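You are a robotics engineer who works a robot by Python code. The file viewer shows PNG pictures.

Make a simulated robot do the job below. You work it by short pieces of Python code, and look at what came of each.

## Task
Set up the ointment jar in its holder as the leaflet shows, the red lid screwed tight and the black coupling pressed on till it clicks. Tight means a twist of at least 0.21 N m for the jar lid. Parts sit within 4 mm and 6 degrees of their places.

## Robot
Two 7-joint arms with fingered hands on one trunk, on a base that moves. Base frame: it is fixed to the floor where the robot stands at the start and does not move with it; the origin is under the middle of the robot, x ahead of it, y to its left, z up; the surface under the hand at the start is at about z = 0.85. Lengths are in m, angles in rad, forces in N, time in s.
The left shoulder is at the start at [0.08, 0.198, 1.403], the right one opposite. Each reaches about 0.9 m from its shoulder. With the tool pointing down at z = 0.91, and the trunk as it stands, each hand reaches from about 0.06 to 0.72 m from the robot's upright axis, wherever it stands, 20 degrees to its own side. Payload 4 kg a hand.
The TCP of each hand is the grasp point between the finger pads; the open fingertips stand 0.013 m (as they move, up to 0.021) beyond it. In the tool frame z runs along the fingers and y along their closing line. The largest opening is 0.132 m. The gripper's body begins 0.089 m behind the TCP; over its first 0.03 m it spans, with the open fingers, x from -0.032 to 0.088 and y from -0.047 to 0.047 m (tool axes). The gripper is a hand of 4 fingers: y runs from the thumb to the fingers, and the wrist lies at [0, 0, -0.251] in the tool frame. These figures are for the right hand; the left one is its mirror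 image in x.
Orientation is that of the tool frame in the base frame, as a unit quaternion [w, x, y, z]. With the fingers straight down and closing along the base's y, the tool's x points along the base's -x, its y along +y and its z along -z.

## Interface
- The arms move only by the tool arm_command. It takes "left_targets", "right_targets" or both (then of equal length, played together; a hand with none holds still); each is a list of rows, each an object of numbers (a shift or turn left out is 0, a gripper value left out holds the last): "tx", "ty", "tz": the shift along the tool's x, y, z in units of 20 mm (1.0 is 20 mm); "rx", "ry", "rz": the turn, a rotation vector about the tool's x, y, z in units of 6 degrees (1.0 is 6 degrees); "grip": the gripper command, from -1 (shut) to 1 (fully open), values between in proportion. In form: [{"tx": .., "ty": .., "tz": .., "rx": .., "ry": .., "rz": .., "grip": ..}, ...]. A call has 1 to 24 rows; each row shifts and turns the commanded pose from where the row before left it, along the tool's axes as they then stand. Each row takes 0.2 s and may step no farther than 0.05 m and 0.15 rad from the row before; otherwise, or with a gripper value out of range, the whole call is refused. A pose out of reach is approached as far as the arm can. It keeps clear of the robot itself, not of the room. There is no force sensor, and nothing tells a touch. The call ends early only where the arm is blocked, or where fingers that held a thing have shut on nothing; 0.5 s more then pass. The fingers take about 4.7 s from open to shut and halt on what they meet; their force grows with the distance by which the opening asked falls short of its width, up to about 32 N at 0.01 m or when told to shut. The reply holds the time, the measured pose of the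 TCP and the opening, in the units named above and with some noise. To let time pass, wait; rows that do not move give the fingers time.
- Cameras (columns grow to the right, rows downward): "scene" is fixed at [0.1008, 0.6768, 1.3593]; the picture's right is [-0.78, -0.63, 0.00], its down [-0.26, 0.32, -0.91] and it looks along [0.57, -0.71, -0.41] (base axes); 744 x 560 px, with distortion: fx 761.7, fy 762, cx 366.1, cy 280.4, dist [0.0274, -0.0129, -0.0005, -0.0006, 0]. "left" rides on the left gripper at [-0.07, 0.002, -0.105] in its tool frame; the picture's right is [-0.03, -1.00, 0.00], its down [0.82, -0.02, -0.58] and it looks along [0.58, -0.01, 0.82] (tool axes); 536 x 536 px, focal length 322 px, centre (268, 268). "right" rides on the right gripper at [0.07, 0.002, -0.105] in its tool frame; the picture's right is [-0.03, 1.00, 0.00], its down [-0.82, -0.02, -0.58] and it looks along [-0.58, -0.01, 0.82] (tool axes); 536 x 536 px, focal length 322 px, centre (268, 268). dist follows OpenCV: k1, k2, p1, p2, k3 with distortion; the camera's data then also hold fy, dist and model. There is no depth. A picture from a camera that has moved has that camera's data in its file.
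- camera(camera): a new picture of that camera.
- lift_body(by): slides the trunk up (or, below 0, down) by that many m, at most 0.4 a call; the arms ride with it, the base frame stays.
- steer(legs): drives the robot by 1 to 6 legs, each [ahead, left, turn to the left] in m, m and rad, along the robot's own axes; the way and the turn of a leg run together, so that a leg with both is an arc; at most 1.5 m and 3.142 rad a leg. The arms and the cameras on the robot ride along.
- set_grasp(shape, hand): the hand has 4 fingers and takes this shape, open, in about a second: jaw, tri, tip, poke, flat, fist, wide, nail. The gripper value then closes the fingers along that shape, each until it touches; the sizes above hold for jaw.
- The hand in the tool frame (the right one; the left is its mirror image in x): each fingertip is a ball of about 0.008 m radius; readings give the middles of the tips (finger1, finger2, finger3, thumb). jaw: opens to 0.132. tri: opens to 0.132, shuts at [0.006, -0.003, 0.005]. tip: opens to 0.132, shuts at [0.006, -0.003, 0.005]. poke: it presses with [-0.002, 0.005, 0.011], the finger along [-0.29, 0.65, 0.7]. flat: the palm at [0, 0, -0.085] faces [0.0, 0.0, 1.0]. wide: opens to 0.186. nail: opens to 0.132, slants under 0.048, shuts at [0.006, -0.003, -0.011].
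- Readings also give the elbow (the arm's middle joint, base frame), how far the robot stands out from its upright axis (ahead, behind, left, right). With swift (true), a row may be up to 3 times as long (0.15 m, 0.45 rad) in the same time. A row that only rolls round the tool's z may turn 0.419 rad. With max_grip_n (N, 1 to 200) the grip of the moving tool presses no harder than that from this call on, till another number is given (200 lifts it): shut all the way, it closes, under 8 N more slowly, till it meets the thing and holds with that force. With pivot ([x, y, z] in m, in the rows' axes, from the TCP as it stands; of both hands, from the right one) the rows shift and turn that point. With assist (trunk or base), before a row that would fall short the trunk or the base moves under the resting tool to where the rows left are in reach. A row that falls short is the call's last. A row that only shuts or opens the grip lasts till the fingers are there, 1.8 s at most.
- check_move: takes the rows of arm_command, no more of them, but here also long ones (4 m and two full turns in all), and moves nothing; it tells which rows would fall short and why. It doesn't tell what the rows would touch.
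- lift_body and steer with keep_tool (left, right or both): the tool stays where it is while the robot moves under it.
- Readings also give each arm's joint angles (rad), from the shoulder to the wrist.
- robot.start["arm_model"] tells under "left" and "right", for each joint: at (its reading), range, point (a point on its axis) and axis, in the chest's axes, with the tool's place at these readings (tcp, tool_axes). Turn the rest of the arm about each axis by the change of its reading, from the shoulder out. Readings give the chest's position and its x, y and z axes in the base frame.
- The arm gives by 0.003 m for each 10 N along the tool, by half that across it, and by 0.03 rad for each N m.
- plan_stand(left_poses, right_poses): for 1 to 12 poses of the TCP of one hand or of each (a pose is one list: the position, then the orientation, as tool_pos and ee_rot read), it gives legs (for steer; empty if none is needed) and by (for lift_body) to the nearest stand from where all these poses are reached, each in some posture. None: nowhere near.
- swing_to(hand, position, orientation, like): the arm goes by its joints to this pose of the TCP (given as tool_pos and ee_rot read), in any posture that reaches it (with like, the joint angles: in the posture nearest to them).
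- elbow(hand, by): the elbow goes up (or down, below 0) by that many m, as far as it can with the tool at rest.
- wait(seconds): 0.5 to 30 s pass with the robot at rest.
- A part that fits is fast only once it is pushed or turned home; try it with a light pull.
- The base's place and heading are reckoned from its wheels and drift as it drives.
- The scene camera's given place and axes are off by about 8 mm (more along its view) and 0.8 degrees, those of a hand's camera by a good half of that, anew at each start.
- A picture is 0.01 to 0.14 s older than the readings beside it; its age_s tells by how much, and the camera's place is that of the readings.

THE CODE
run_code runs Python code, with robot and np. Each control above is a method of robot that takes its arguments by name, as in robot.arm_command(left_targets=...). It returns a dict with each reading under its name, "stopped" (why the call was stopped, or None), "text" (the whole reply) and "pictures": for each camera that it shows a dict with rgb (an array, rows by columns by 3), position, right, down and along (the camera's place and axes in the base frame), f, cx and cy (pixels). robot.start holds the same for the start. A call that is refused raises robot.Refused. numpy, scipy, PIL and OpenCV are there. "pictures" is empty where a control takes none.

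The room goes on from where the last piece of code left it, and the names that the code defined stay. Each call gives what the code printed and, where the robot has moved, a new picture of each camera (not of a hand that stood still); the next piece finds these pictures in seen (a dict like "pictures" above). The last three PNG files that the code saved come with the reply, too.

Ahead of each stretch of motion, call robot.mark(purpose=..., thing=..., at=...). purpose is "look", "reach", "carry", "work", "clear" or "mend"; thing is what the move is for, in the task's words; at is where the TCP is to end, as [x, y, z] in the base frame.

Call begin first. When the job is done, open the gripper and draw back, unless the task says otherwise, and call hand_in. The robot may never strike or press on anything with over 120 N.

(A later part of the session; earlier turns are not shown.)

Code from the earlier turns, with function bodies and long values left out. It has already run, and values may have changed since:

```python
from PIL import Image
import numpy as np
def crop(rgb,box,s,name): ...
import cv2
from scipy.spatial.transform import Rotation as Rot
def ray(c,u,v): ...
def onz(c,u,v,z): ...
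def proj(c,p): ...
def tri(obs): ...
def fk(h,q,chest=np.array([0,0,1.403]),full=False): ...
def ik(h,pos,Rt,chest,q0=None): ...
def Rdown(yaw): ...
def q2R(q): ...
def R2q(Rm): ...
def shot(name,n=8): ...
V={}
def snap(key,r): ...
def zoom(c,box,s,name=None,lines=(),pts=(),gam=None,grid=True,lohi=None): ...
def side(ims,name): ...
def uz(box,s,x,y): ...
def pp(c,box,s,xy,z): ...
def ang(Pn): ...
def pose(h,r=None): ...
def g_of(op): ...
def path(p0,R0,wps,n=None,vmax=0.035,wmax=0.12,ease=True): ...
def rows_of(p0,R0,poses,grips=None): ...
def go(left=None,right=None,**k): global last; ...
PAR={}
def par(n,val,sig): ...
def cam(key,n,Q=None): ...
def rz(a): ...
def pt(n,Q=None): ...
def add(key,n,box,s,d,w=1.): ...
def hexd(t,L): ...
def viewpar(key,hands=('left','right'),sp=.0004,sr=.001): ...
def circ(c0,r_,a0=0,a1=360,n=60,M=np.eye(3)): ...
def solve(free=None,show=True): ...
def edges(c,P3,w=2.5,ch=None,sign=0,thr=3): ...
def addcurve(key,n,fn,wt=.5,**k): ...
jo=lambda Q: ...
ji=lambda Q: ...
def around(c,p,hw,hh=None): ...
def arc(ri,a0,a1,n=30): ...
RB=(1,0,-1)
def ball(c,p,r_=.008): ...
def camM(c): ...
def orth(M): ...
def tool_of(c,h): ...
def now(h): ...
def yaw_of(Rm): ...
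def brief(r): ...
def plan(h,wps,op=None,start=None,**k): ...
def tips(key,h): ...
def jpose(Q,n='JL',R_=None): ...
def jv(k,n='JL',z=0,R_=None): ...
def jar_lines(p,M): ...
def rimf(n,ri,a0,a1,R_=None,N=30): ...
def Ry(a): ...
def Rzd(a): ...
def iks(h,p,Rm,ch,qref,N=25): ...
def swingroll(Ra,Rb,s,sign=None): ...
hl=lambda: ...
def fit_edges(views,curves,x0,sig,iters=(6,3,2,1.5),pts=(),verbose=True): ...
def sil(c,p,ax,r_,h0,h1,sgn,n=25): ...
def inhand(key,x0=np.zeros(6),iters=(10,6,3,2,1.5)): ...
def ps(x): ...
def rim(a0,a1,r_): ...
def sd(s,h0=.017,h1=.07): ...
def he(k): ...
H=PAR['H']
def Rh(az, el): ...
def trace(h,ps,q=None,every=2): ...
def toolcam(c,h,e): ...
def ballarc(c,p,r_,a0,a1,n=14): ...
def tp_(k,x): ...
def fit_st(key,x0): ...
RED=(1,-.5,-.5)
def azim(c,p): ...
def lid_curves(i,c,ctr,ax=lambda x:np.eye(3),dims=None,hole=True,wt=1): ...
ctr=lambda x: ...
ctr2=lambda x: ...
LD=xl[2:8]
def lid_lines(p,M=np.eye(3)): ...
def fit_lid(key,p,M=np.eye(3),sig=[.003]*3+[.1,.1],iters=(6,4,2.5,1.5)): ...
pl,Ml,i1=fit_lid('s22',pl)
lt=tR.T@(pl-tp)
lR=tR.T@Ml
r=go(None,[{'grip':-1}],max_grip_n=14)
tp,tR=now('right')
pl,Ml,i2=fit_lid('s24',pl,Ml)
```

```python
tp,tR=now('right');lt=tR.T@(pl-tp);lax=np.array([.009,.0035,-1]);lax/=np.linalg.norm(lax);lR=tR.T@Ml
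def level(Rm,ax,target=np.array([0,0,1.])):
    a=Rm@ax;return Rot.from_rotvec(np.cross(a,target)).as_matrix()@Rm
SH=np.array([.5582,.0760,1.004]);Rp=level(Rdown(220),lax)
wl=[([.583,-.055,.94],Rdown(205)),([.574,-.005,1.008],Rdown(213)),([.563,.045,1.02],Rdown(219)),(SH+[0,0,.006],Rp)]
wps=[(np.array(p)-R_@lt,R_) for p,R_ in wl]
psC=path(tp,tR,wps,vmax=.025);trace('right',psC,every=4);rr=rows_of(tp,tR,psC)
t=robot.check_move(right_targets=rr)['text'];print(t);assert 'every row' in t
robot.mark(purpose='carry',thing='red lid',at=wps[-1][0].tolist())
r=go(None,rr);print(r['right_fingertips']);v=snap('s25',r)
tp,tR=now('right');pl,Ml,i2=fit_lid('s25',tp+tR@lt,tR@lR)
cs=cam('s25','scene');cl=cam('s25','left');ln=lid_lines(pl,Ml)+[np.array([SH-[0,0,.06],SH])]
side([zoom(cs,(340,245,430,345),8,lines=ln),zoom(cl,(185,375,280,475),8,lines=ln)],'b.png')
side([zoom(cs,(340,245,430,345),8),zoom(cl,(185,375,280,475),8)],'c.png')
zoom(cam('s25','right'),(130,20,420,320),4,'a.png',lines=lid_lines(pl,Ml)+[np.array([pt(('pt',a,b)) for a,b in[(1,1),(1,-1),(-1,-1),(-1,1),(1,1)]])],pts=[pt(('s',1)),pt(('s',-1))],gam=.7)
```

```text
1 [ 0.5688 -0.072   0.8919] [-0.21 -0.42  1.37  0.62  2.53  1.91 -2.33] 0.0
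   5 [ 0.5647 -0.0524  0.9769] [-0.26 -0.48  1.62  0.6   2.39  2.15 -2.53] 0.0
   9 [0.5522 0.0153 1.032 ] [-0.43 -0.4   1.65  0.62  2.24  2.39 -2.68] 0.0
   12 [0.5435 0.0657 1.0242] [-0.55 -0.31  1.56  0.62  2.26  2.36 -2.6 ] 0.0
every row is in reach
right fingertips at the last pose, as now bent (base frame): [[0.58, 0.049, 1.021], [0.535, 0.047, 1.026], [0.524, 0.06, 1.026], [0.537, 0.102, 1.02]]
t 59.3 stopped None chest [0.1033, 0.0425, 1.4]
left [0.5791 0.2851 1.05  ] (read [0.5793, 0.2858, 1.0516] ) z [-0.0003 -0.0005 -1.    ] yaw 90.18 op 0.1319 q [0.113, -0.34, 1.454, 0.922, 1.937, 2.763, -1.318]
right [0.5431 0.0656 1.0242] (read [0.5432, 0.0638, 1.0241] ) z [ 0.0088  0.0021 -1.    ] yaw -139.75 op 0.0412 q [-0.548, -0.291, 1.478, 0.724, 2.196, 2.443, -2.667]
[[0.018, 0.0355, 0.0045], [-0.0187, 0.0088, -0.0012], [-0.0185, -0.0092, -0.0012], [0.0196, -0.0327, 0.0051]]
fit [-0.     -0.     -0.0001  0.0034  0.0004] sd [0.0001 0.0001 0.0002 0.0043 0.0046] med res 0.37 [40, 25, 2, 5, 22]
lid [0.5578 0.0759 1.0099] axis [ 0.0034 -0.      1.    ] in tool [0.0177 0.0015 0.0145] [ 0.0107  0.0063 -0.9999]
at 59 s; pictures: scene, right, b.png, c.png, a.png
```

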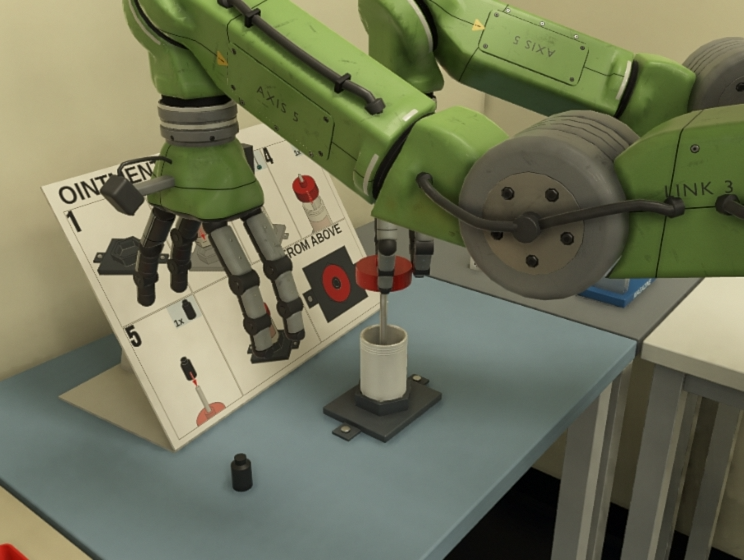

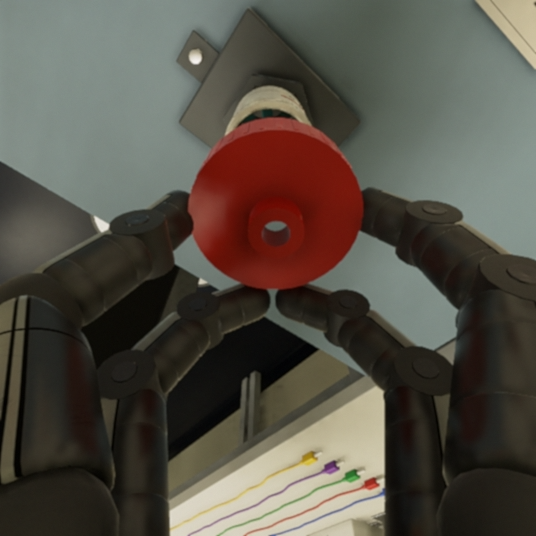

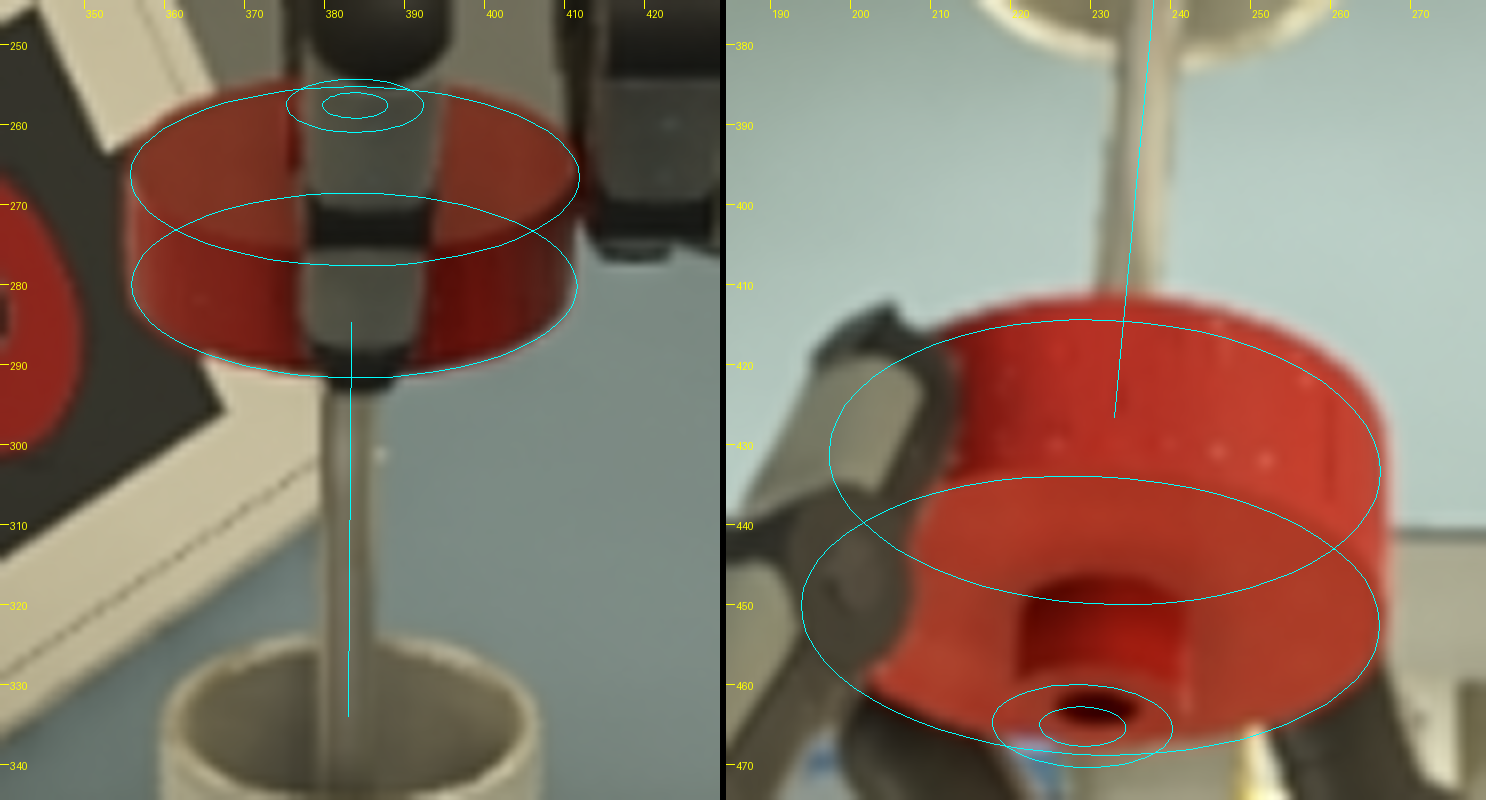

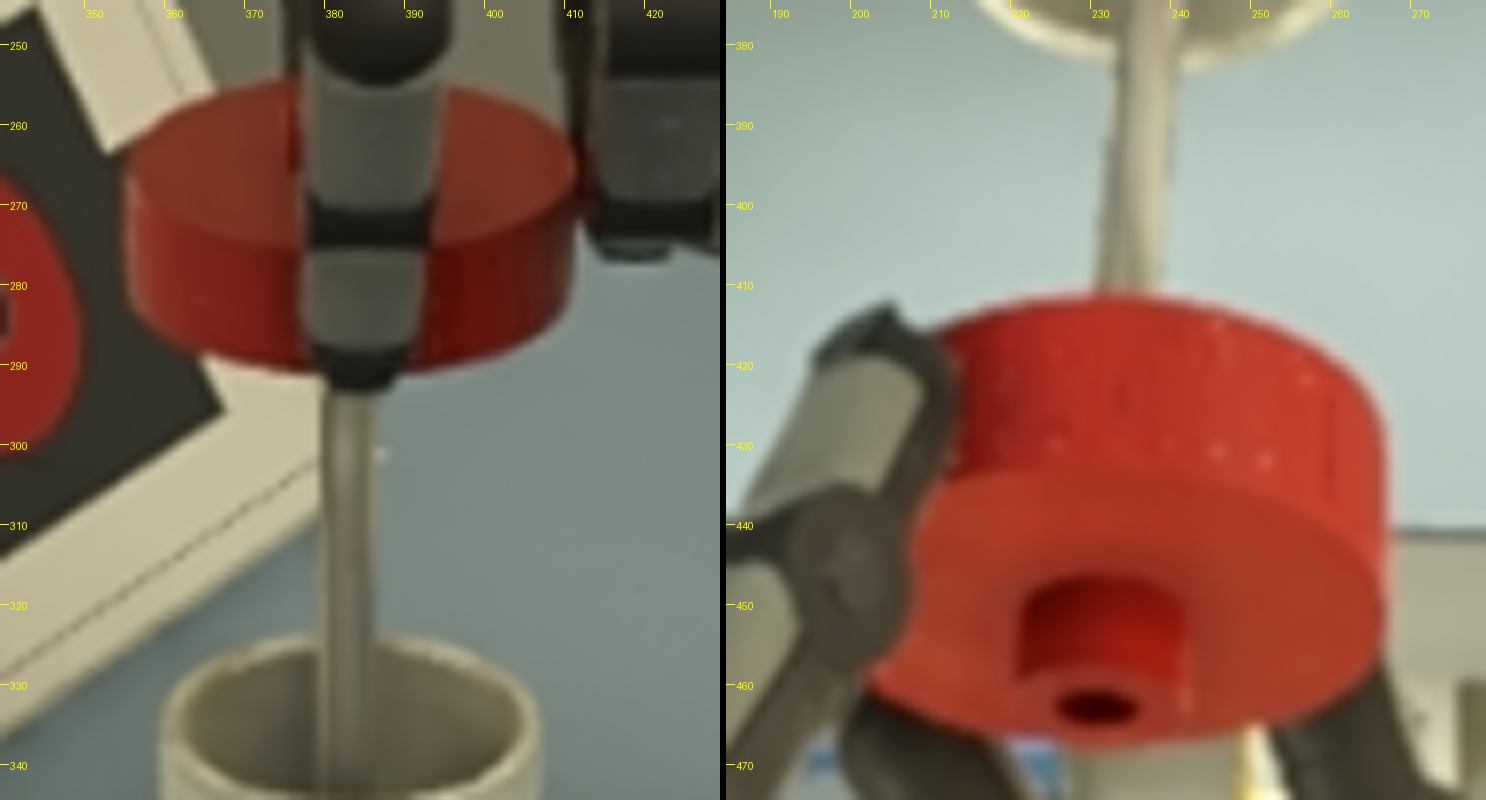

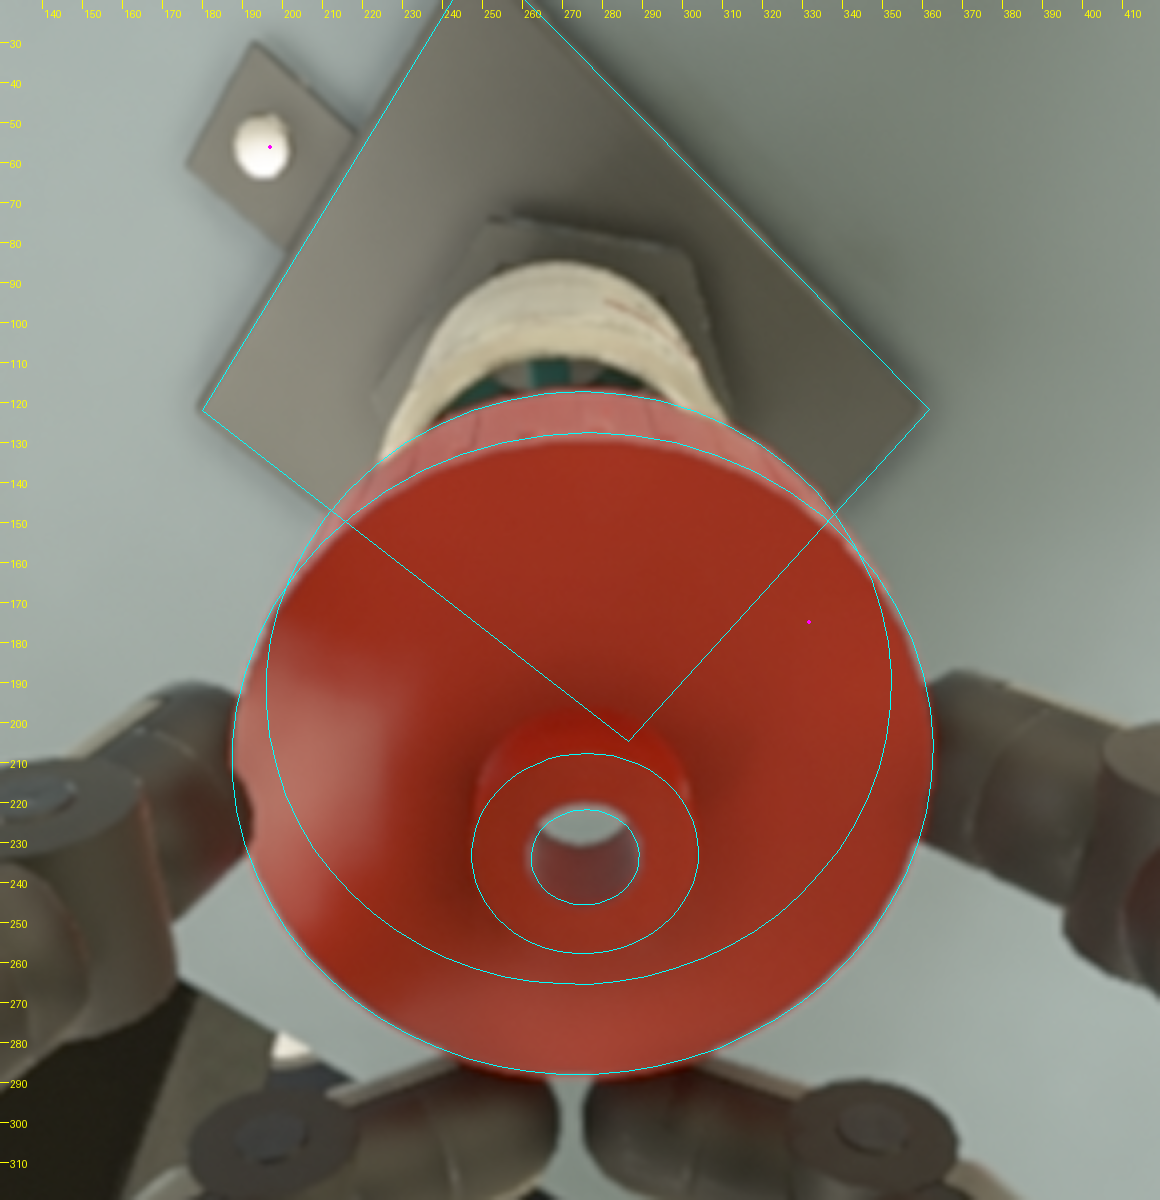

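```python
Z=np.array([0,0,1.]);LD[1]=.0168
def fit_shaft(key,z0,z1,x0=None):
    views=[cam(key,'scene'),cam(key,'left')]
    sh=lambda s:(lambda x,c:sil(c,np.array([x[0],x[1],0]),Z,x[2],z0,z1,s,15))
    return fit_edges(views,[(i,sh(s),{'ch':RB}) for i in(0,1) for s in(1,-1)],[*SH[:2],.004] if x0 is None else x0,[.003,.003,.0005],(2.5,2,1.5))
def fit_lid_out(key,p):
    views=[cam(key,'scene'),cam(key,'left')]
    sl=lambda s,r_,h0,h1:(lambda x,c:sil(c,p+x[:3],Z,r_(x),h0,h1,s,10))
    R_=lambda x:LD[0]+x[3];B_=lambda x:.0085+x[4]
    cur=[(0,sl(1,R_,.002,.014),{'ch':RED}),(0,sl(-1,R_,.002,.014),{'ch':RED}),(1,sl(-1,R_,.002,.014),{'ch':RED}),(1,sl(1,B_,.018,.024),{'wt':.5}),(1,sl(-1,B_,.018,.024),{'wt':.3}),
         (1,lambda x,c:circ(p+x[:3]+Z*LD[3],LD[4],0,345,24),{'ch':(1,0,0)}),(1,lambda x,c:circ(p+x[:3],R_(x),10,110,20),{'ch':RED}),(0,lambda x,c:circ(p+x[:3],R_(x),50,105,10),{'ch':RED}),(0,lambda x,c:circ(p+x[:3],R_(x),150,205,10),{'ch':RED})]
    x,E=fit_edges(views,cur,np.zeros(5),[.003]*3+[.0005,.0005],(3,2,1.5));return p+x[:3],E
xs,_=fit_shaft('s25',.96,.975);po,_=fit_lid_out('s25',pl);print('shaft',xs,'lid',po)
d_=np.r_[(np.array([-.00104,.00097])+xs[:2]-po[:2])/2,0];print(d_)
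tp,tR=now('right');ps_=[(tp+d_+[0,0,-z],tR) for z in(.006,.012,.016)]
robot.mark(purpose='carry',thing='red lid',at=ps_[-1][0].tolist())
r=go(None,rows_of(tp,tR,ps_));v=snap('s26',r)
tp,tR=now('right');pl,Ml,i2=fit_lid('s26',tp+tR@lt,tR@lR)
xs,E1=fit_shaft('s26',.958,.973);po,E2=fit_lid_out('s26',pl);print('shaft',xs,'lid',po)
ln=lid_lines(po)
side([zoom(cam('s26','scene'),(345,260,425,345),7,lines=ln,pts=np.r_[E1[0],E2[0]]),zoom(cam('s26','left'),(190,370,275,460),7,lines=ln,pts=np.r_[E1[1],E2[1]]),i2],'b.png')
```

```text
fit [0.558  0.0767 0.004 ] sd [0.0001 0.0002 0.0001] med res 0.10 [15, 13, 14, 15]
fit [ 0.0011 -0.0001 -0.002  -0.0002 -0.0001] sd [0.0001 0.0003 0.0002 0.0001 0.0002] med res 0.21 [9, 10, 10, 10, 10, 24, 20, 8, 10]
shaft [0.558  0.0767 0.004 ] lid [0.5589 0.0759 1.0079]
[-0.001   0.0009  0.    ]
t 60.2 stopped None chest [0.1031, 0.0423, 1.4]
left [0.579  0.2849 1.0501] (read [0.5792, 0.2856, 1.0517] ) z [-0.0003 -0.0005 -1.    ] yaw 90.19 op 0.1319 q [0.113, -0.34, 1.454, 0.922, 1.937, 2.763, -1.318]
right [0.5418 0.0664 1.0084] (read [0.5412, 0.0648, 1.0092] ) z [ 0.0087  0.0036 -1.    ] yaw -139.77 op 0.0412 q [-0.55, -0.295, 1.429, 0.754, 2.231, 2.398, -2.632]
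fit [-0.0001 -0.     -0.001   0.0191 -0.0145] sd [0.0001 0.0001 0.0001 0.0036 0.0051] med res 0.34 [40, 25, 2, 3, 22]
lid [0.5563 0.0767 0.9931] axis [-0.0112 -0.0172  0.9998] in tool [0.0176 0.0015 0.0154] [-0.0107  0.0087 -0.9999]
fit [0.5581 0.0765 0.004 ] sd [0.0001 0.0002 0.0001] med res 0.08 [15, 15, 13, 14]
fit [ 0.0012 -0.0006 -0.0006 -0.0002  0.    ] sd [0.0001 0.0003 0.0002 0.0001 0.0002] med res 0.21 [10, 10, 10, 10, 10, 24, 20, 10, 10]
shaft [0.5581 0.0765 0.004 ] lid [0.5576 0.0761 0.9925]
at 60 s; pictures: scene, right, b.png
```

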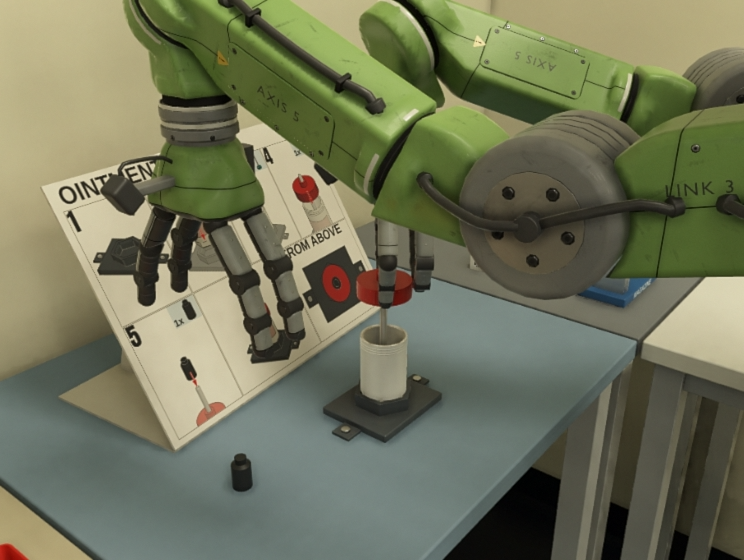

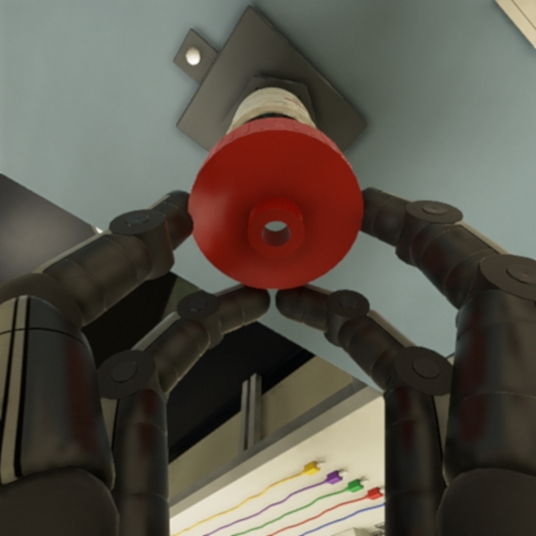

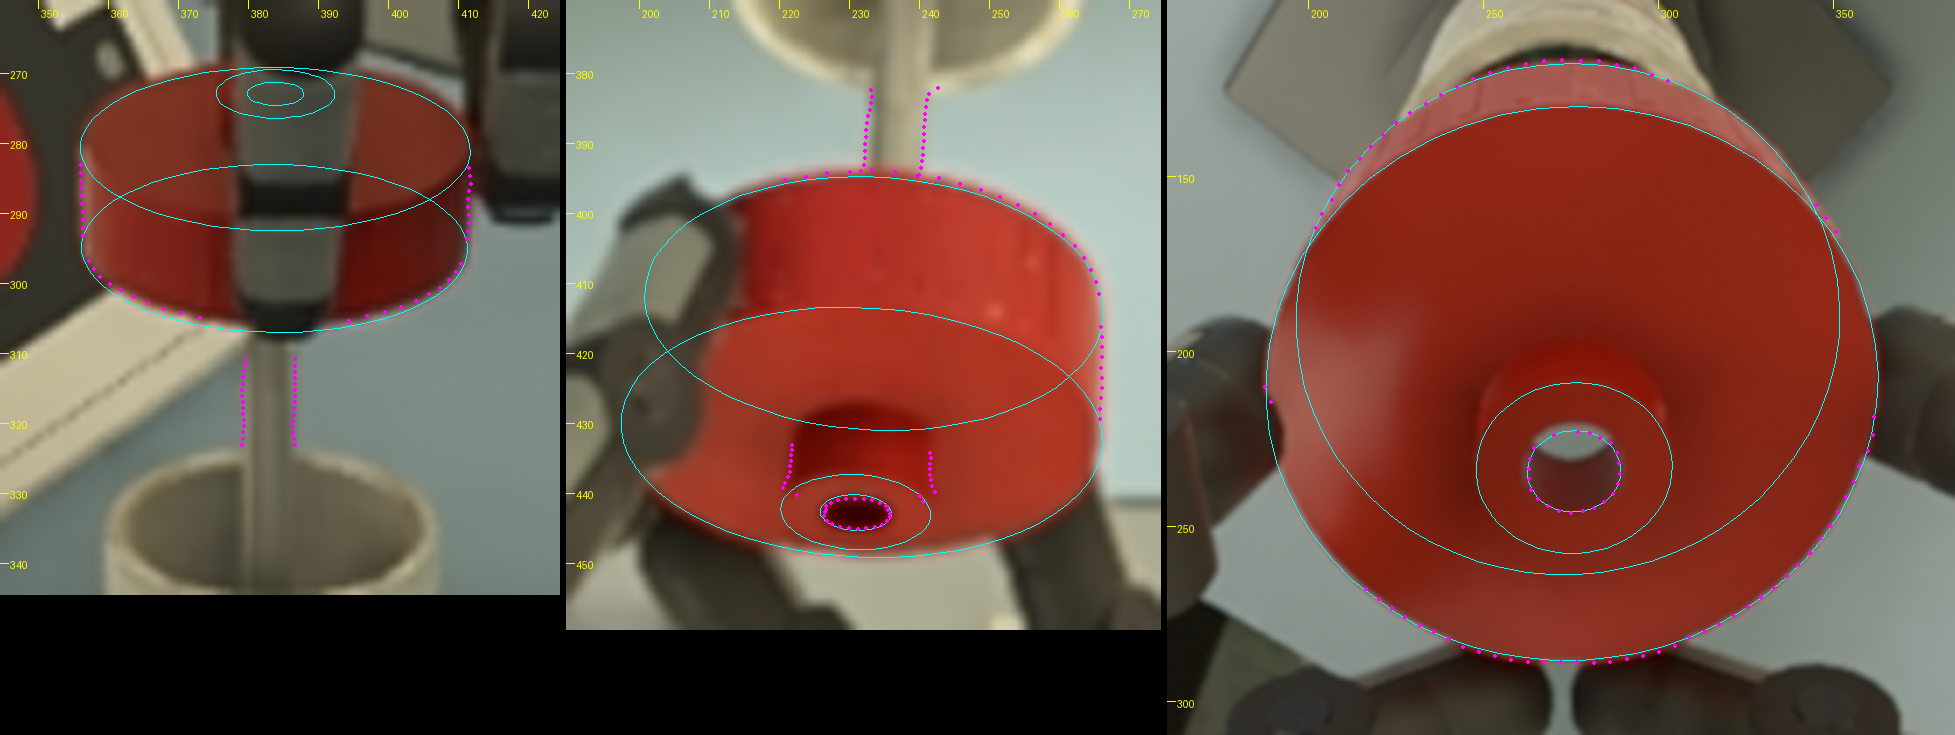

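```python
LD[1]=.0158
tp,tR=now('right');d_=np.array([.0004,.0003,0]);ps_=[(tp+d_+[0,0,-z],tR) for z in(.002,.004,.006)]
r=go(None,rows_of(tp,tR,ps_));print(r['right_fingertips']);v=snap('s27',r)
tp,tR=now('right');pl,Ml,i2=fit_lid('s27',tp+tR@lt,tR@lR)
xs,E1=fit_shaft('s27',.955,.967);po,E2=fit_lid_out('s27',pl);print('shaft',xs,'lid',po)
side([zoom(cam('s27','scene'),(345,260,425,345),7),zoom(cam('s27','left'),(190,370,275,460),7),i2],'b.png')
```

```text
t 61.3 stopped None chest [0.1032, 0.0424, 1.4]
left [0.579 0.285 1.05 ] (read [0.5792, 0.2857, 1.0517] ) z [-0.0003 -0.0005 -1.    ] yaw 90.19 op 0.1319 q [0.113, -0.34, 1.454, 0.922, 1.937, 2.763, -1.318]
right [0.5439 0.0674 1.003 ] (read [0.5434, 0.067, 1.005] ) z [ 0.0098  0.0031 -0.9999] yaw -139.74 op 0.0412 q [-0.552, -0.288, 1.407, 0.761, 2.244, 2.379, -2.616]
[[0.018, 0.0355, 0.0045], [-0.0187, 0.0088, -0.0012], [-0.0185, -0.0092, -0.0012], [0.0196, -0.0327, 0.0051]]
fit [-0.0001 -0.     -0.0001  0.0021  0.0079] sd [0.0001 0.0001 0.0001 0.0034 0.0045] med res 0.22 [40, 25, 2, 4, 24]
lid [0.5585 0.0777 0.9887] axis [0.0099 0.0003 1.    ] in tool [0.0176 0.0015 0.0145] [ 0.0173  0.0102 -0.9998]
fit [0.5582 0.0767 0.004 ] sd [0.0002 0.0003 0.0001] med res 0.10 [12, 13, 13, 9]
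fit [-0.0001 -0.0001 -0.0022 -0.0003  0.0002] sd [0.0002 0.0003 0.0002 0.0002 0.0003] med res 0.33 [10, 10, 10, 10, 9, 24, 20, 10, 10]
shaft [0.5582 0.0767 0.004 ] lid [0.5584 0.0777 0.9865]
at 61 s; pictures: scene, right, b.png
```

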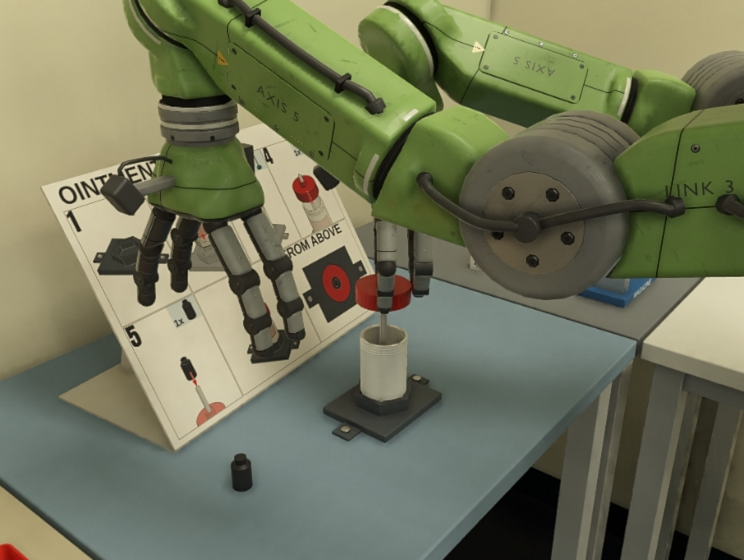

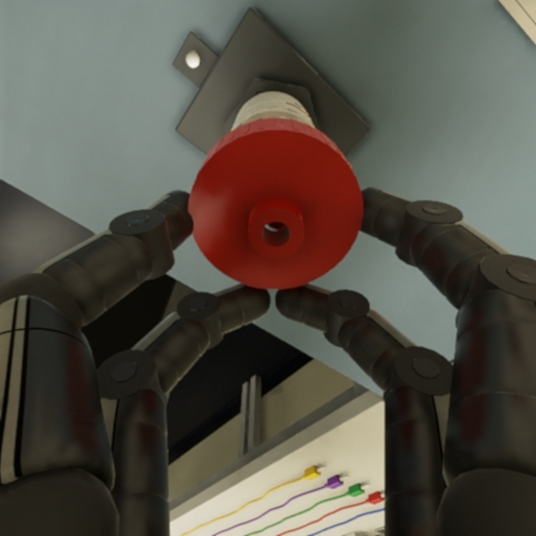

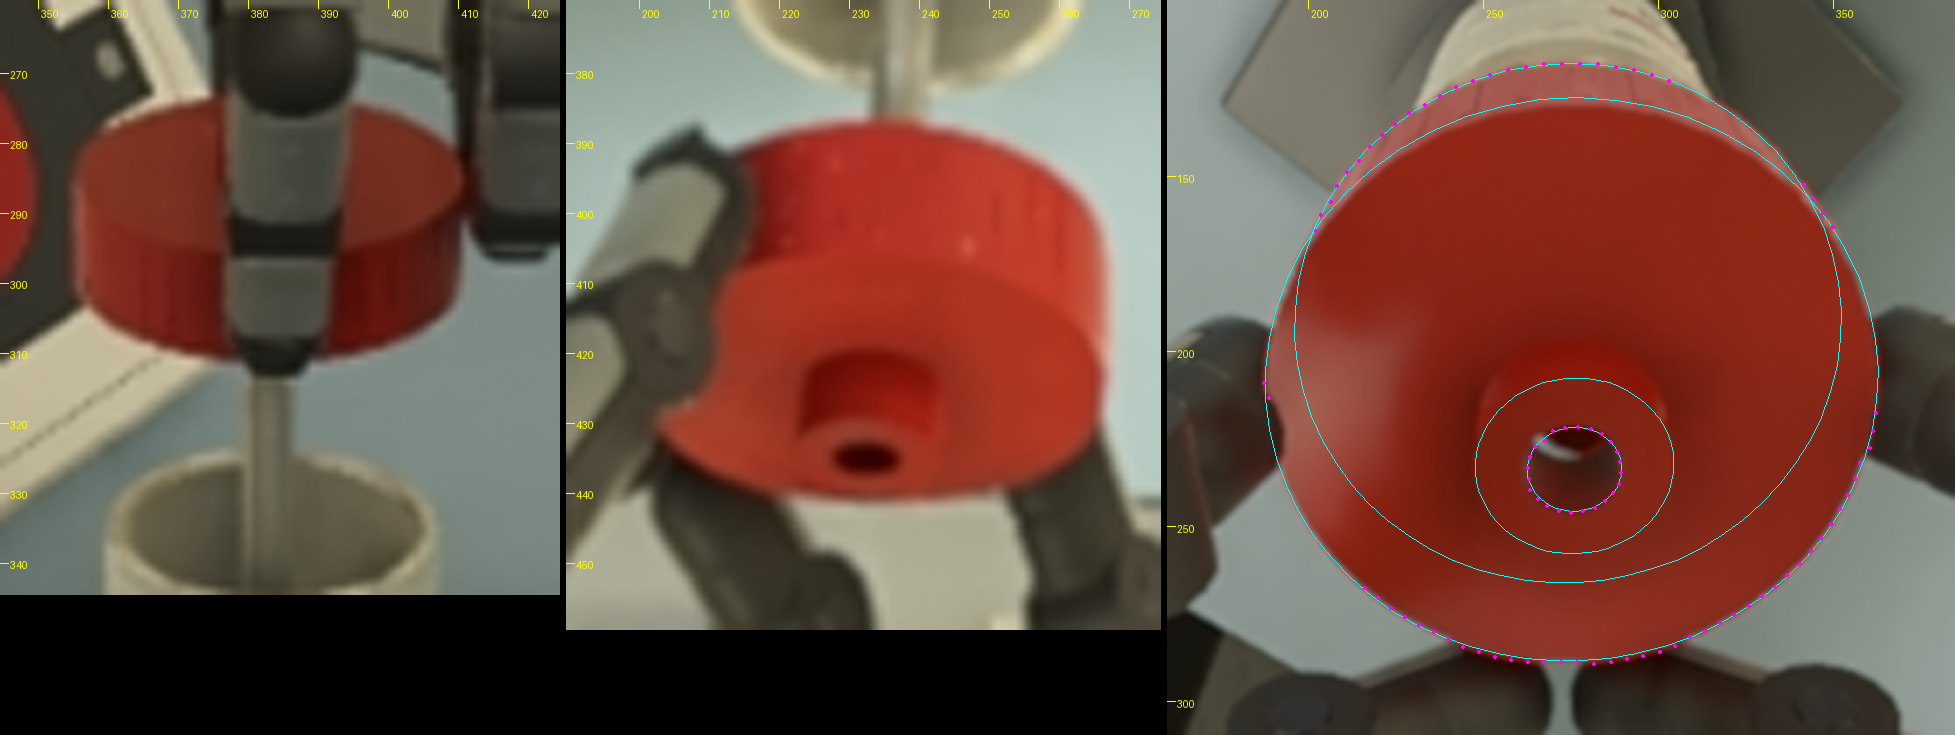

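```python
def fit_rim(key):
    views=[cam(key,'scene'),cam(key,'left')]
    sl=lambda s:(lambda x,c:sil(c,np.array([x[0],x[1],0]),Z,x[2],.895,.925,s,15))
    return fit_edges(views,[(i,sl(s),{'ch':RB if i else None}) for i in(0,1) for s in(1,-1)],[H[0],H[1],.0262],[.003,.003,.0005],(2.5,2,1.5))
xj,_=fit_rim('s27')
tp,tR=now('right');d1=np.array([.0002,-.0007,0]);d2=np.r_[xj[:2]-po[:2],0]*.8;print(d2);assert np.abs(d2).max()<.003
zz=(.002,.005,.009,.015,.023,.032,.0385)
ps_=[(tp+d1+(d2-d1)*max(0,(z-.009)/.0295)+[0,0,-z],tR) for z in zz]
robot.mark(purpose='carry',thing='red lid',at=ps_[-1][0].tolist())
r=go(None,rows_of(tp,tR,ps_));print(r['right_fingertips']);v=snap('s28',r)
tp,tR=now('right');pl,Ml,i2=fit_lid('s28',tp+tR@lt,tR@lR)
xj,_=fit_rim('s28');po,E2=fit_lid_out('s28',pl-[0,0,.002]);print('jar',xj,'lid',po)
side([zoom(cam('s28','scene'),(345,275,425,370),7),zoom(cam('s28','left'),(190,330,275,435),7),i2],'b.png')
```

```text
fit [0.5578 0.0761 0.0263] sd [0.0001 0.0002 0.0001] med res 0.10 [15, 15, 9, 15]
[-0.0004 -0.0013  0.    ]
t 62.9 stopped None chest [0.1033, 0.0424, 1.4]
left [0.5791 0.2851 1.05  ] (read [0.5793, 0.2858, 1.0516] ) z [-0.0004 -0.0005 -1.    ] yaw 90.19 op 0.1319 q [0.113, -0.34, 1.454, 0.922, 1.937, 2.763, -1.318]
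right [0.5428 0.0641 0.964 ] (read [0.5412, 0.0645, 0.9649] ) z [ 0.0079  0.0017 -1.    ] yaw -139.73 op 0.0412 q [-0.548, -0.281, 1.292, 0.803, 2.321, 2.265, -2.539]
[[0.018, 0.0355, 0.0045], [-0.0187, 0.0088, -0.0012], [-0.0185, -0.0092, -0.0012], [0.0196, -0.0327, 0.0051]]
fit [ 0.0003  0.0003  0.0008  0.0619 -0.0597] sd [0.0001 0.0001 0.0002 0.0053 0.0055] med res 0.47 [29, 25, 1, 1, 17]
lid [0.5577 0.0747 0.9506] axis [-0.0557 -0.058   0.9968] in tool [0.0182 0.0015 0.0136] [-0.0729  0.0121 -0.9973]
fit [0.5578 0.0761 0.0263] sd [0.0001 0.0003 0.0001] med res 0.10 [15, 15, 8, 15]
fit [ 0.      0.0014  0.0001 -0.0006  0.    ] sd [0.0002 0.0003 0.0003 0.0001 0.0003] med res 0.19 [10, 10, 10, 10, 10, 19, 20, 10, 10]
jar [0.5578 0.0761 0.0263] lid [0.5577 0.0762 0.9486]
at 63 s; pictures: scene, right, b.png
```

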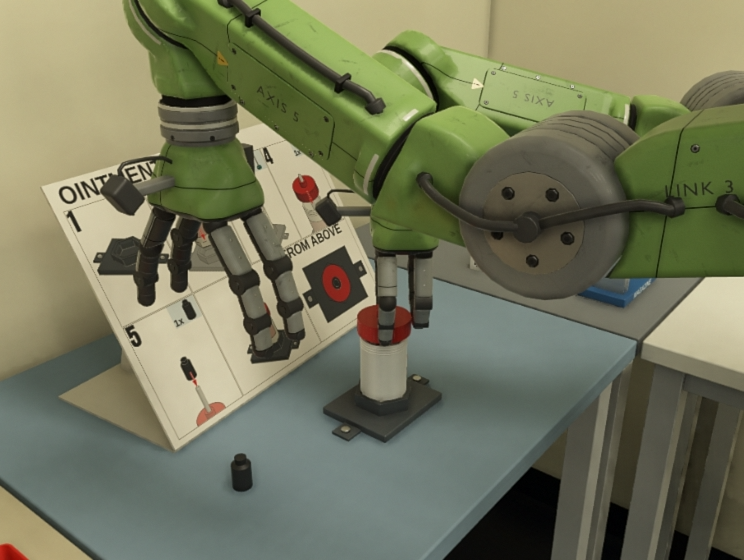

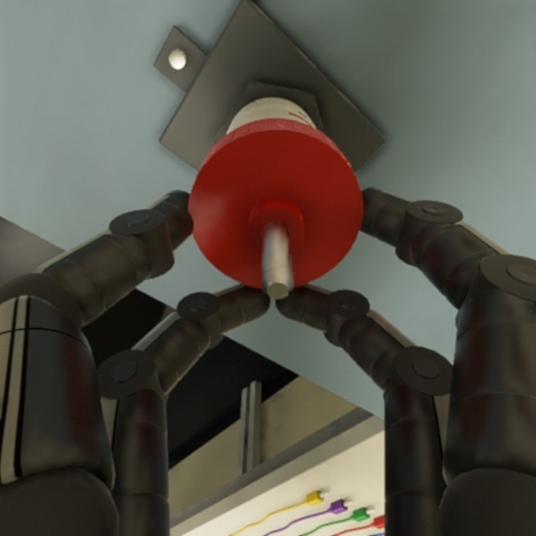

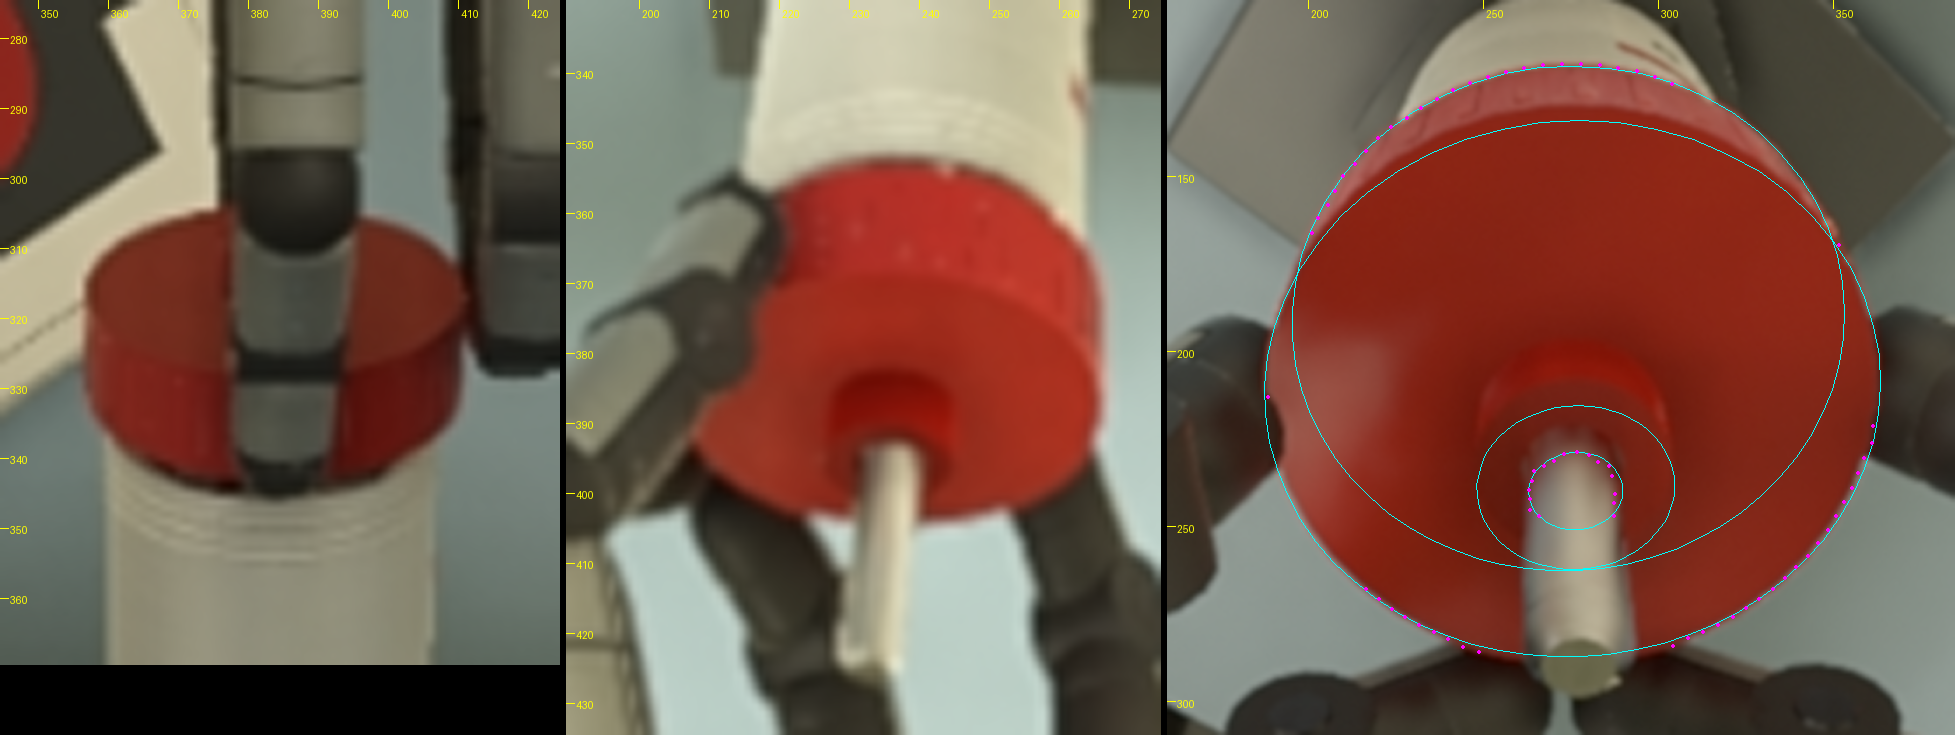

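```python
def lid_hand(key,x0=None):
    c=toolcam(V[key]['right'],'right',PAR['c_right']);M0=np.diag([1.,-1,-1])
    ax=lambda x:Rot.from_rotvec([x[3],x[4],0]).as_matrix()@M0;top=lambda x:x[:3]+ax(x)[:,2]*.0168
    cur=[(0,lambda x,c:circ(top(x),.0295,108,160,25,ax(x)),{'ch':RED}),(0,lambda x,c:circ(top(x),.0295,200,252,25,ax(x)),{'ch':RED}),(0,lambda x,c:circ(x[:3],LD[0],-40,40,25,ax(x)),{'ch':RED}),(0,lambda x,c:circ(top(x),.0295,-40,40,25,ax(x)),{'ch':(0,1,0),'thr':1.5,'wmax':3})]
    x,E=fit_edges([c],cur,[*lt,0,0] if x0 is None else x0,[.003]*3+[.1,.1],(5,3,2,1.5),verbose=False)
    print(key,'lid in hand',x[:3],'axis',ax(x)[:,2]);return x,zoom(c,(150,70,400,330),3,pts=E[0],gam=.8)
for k in('s24','s25','s27','s28'): lid_hand(k)
tp,tR=now('right');z0=tp[2];ps_=[(tp+[0,0,-z],tR) for z in(.003,.006,.009,.012,.014)]
robot.mark(purpose='carry',thing='red lid',at=ps_[-1][0].tolist())
r=go(None,rows_of(tp,tR,ps_));print(r['right_fingertips']);v=snap('s29',r)
x,i2=lid_hand('s29');tp,tR=now('right');print('went down',z0-tp[2])
po,E2=fit_lid_out('s29',tp+tR@lt+[0,.001,-.002]);print('lid',po)
side([zoom(cam('s29','scene'),(345,285,425,380),7),zoom(cam('s29','left'),(190,325,275,435),7),i2],'b.png')
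```

```text
s24 lid in hand [0.0177 0.0015 0.0152] axis [-0.001   0.0056 -1.    ]
s25 lid in hand [0.0177 0.0015 0.0153] axis [-0.0032  0.007  -1.    ]
s27 lid in hand [0.0175 0.0015 0.0155] axis [ 0.0041  0.0061 -1.    ]
s28 lid in hand [0.0175 0.0015 0.0155] axis [ 0.009   0.0051 -0.9999]
t 64.4 stopped None chest [0.1018, 0.0417, 1.4002]
left [0.5787 0.2849 1.0502] (read [0.5789, 0.2856, 1.0518] ) z [ 0.0001 -0.0005 -1.    ] yaw 90.19 op 0.1319 q [0.113, -0.339, 1.452, 0.922, 1.937, 2.763, -1.318]
right [0.5424 0.0652 0.9519] (read [0.5434, 0.0644, 0.9519] ) z [ 0.0114  0.0037 -0.9999] yaw -139.78 op 0.0412 q [-0.548, -0.274, 1.25, 0.812, 2.351, 2.22, -2.513]
[[0.018, 0.0355, 0.0045], [-0.0187, 0.0088, -0.0012], [-0.0185, -0.0092, -0.0012], [0.0196, -0.0327, 0.0051]]
s29 lid in hand [0.0175 0.0015 0.0153] axis [ 0.0068  0.0042 -1.    ]
went down 0.012073114553664444
fit [ 0.0013 -0.001  -0.0004 -0.0005 -0.0001] sd [0.0002 0.0003 0.0003 0.0001 0.0003] med res 0.20 [10, 10, 10, 10, 7, 22, 20, 10, 10]
lid [0.5584 0.0755 0.9354]
at 64 s; pictures: scene, right, b.png
```

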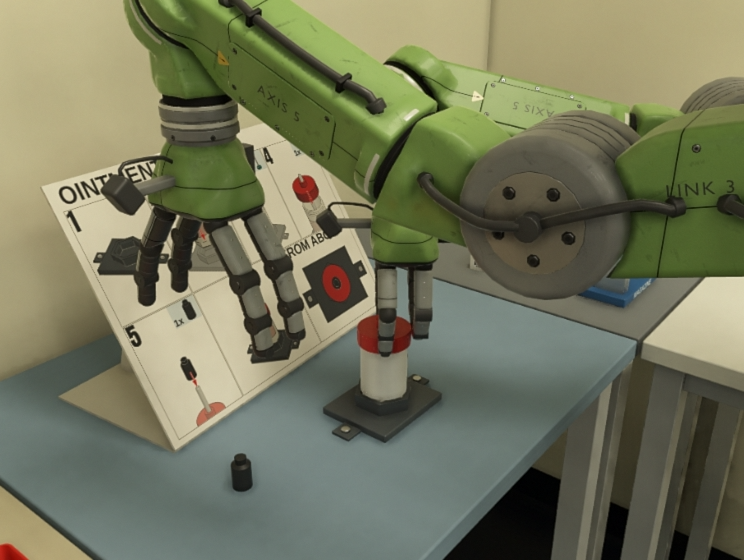

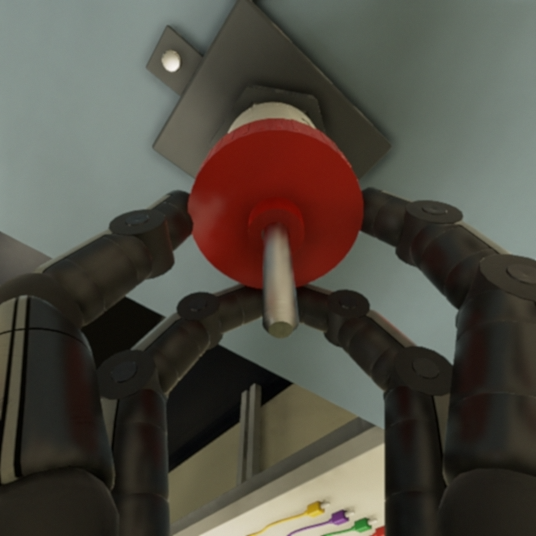

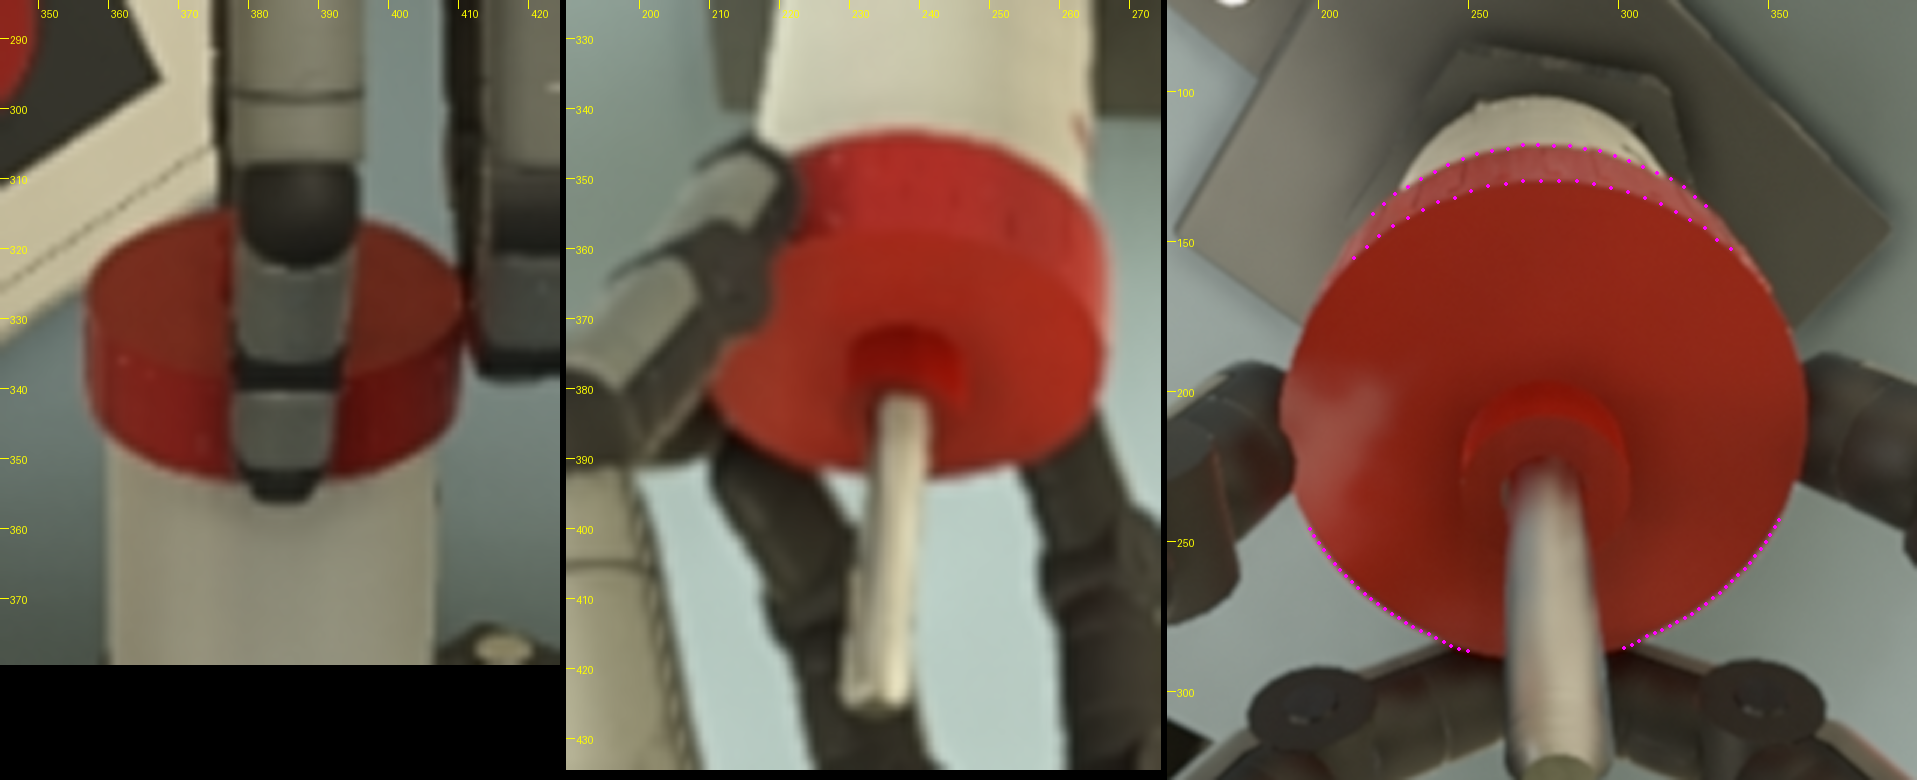

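```python
def screw_rows(deg,n,pitch=.003,c_t=np.array([.0175,.0015,.005]),ease=(True,True)):
    tp,tR=now('right');c0=tp+tR@c_t;w=np.ones(n)
    if ease[0]:w[0]=.5
    if ease[1]:w[-1]=.5
    ps=[]
    for a in np.cumsum(w)/w.sum()*deg:
        R_=Rzd(-a)@tR;ps.append((c0-R_@c_t-[0,0,pitch*a/360],R_))
    return rows_of(tp,tR,ps),ps[-1][0]
def state(key):
    x,im=lid_hand(key);tp,tR=tool_of(V[key]['right'],'right');print('  lid by hand',tp+tR@x[:3],'tips',V[key]['r']['right_fingertips']);return im
def unwrap(key,x=None):
    c=toolcam(V[key]['right'],'right',PAR['c_right']);x=lid_hand(key)[0];M=Rot.from_rotvec([x[3],x[4],0]).as_matrix()@np.diag([1.,-1,-1])
    G=np.array([proj(c,circ(x[:3]+M[:,2]*h,LD[0],-45,45,900,M)) for h in np.linspace(0,.0168,100)])
    return cv2.remap(c['f32'].astype(np.float32),G[...,0].astype(np.float32),G[...,1].astype(np.float32),cv2.INTER_CUBIC)
def strips(keys,name):
    a=np.concatenate([unwrap(k) for k in keys]);Image.fromarray(np.clip(a,0,255).astype(np.uint8)).save(name)
rr,at=screw_rows(185,24)
t=robot.check_move(right_targets=rr)['text'];assert 'every row' in t,t
robot.mark(purpose='work',thing='red lid',at=at.tolist())
r=go(None,rr);v=snap('s30',r);state('s29');i2=state('s30')
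side([zoom(cam('s30','scene'),(345,285,425,420),6),zoom(cam('s30','left'),(190,295,275,435),6),i2],'b.png');strips(['s29','s30'],'c.png')
```

```text
t 69.7 stopped None chest [0.1029, 0.0429, 1.3979]
left [0.5789 0.2854 1.0501] (read [0.5791, 0.2862, 1.0517] ) z [-0.0002 -0.001  -1.    ] yaw 90.19 op 0.1319 q [0.113, -0.34, 1.454, 0.922, 1.937, 2.763, -1.318]
right [0.5736 0.0856 0.9499] (read [0.5728, 0.0841, 0.951] ) z [-0.0183 -0.0051 -0.9998] yaw 35.47 op 0.0406 q [-0.545, 0.119, 0.648, 1.138, 2.176, 2.482, 0.531]
s29 lid in hand [0.0175 0.0015 0.0153] axis [ 0.0068  0.0042 -1.    ]
  lid by hand [0.5569 0.0754 0.9368] tips [[0.018, 0.0355, 0.0045], [-0.0187, 0.0088, -0.0012], [-0.0185, -0.0092, -0.0012], [0.0196, -0.0327, 0.0051]]
s30 lid in hand [0.0171 0.0016 0.0149] axis [ 0.0254  0.0105 -0.9996]
  lid by hand [0.5585 0.0769 0.9352] tips [[0.018, 0.0355, 0.0045], [-0.0187, 0.0088, -0.0012], [-0.0185, -0.0092, -0.0012], [0.0196, -0.0327, 0.0051]]
s29 lid in hand [0.0175 0.0015 0.0153] axis [ 0.0068  0.0042 -1.    ]
s30 lid in hand [0.0171 0.0016 0.0149] axis [ 0.0254  0.0105 -0.9996]
at 70 s; pictures: scene, right, b.png, c.png
```

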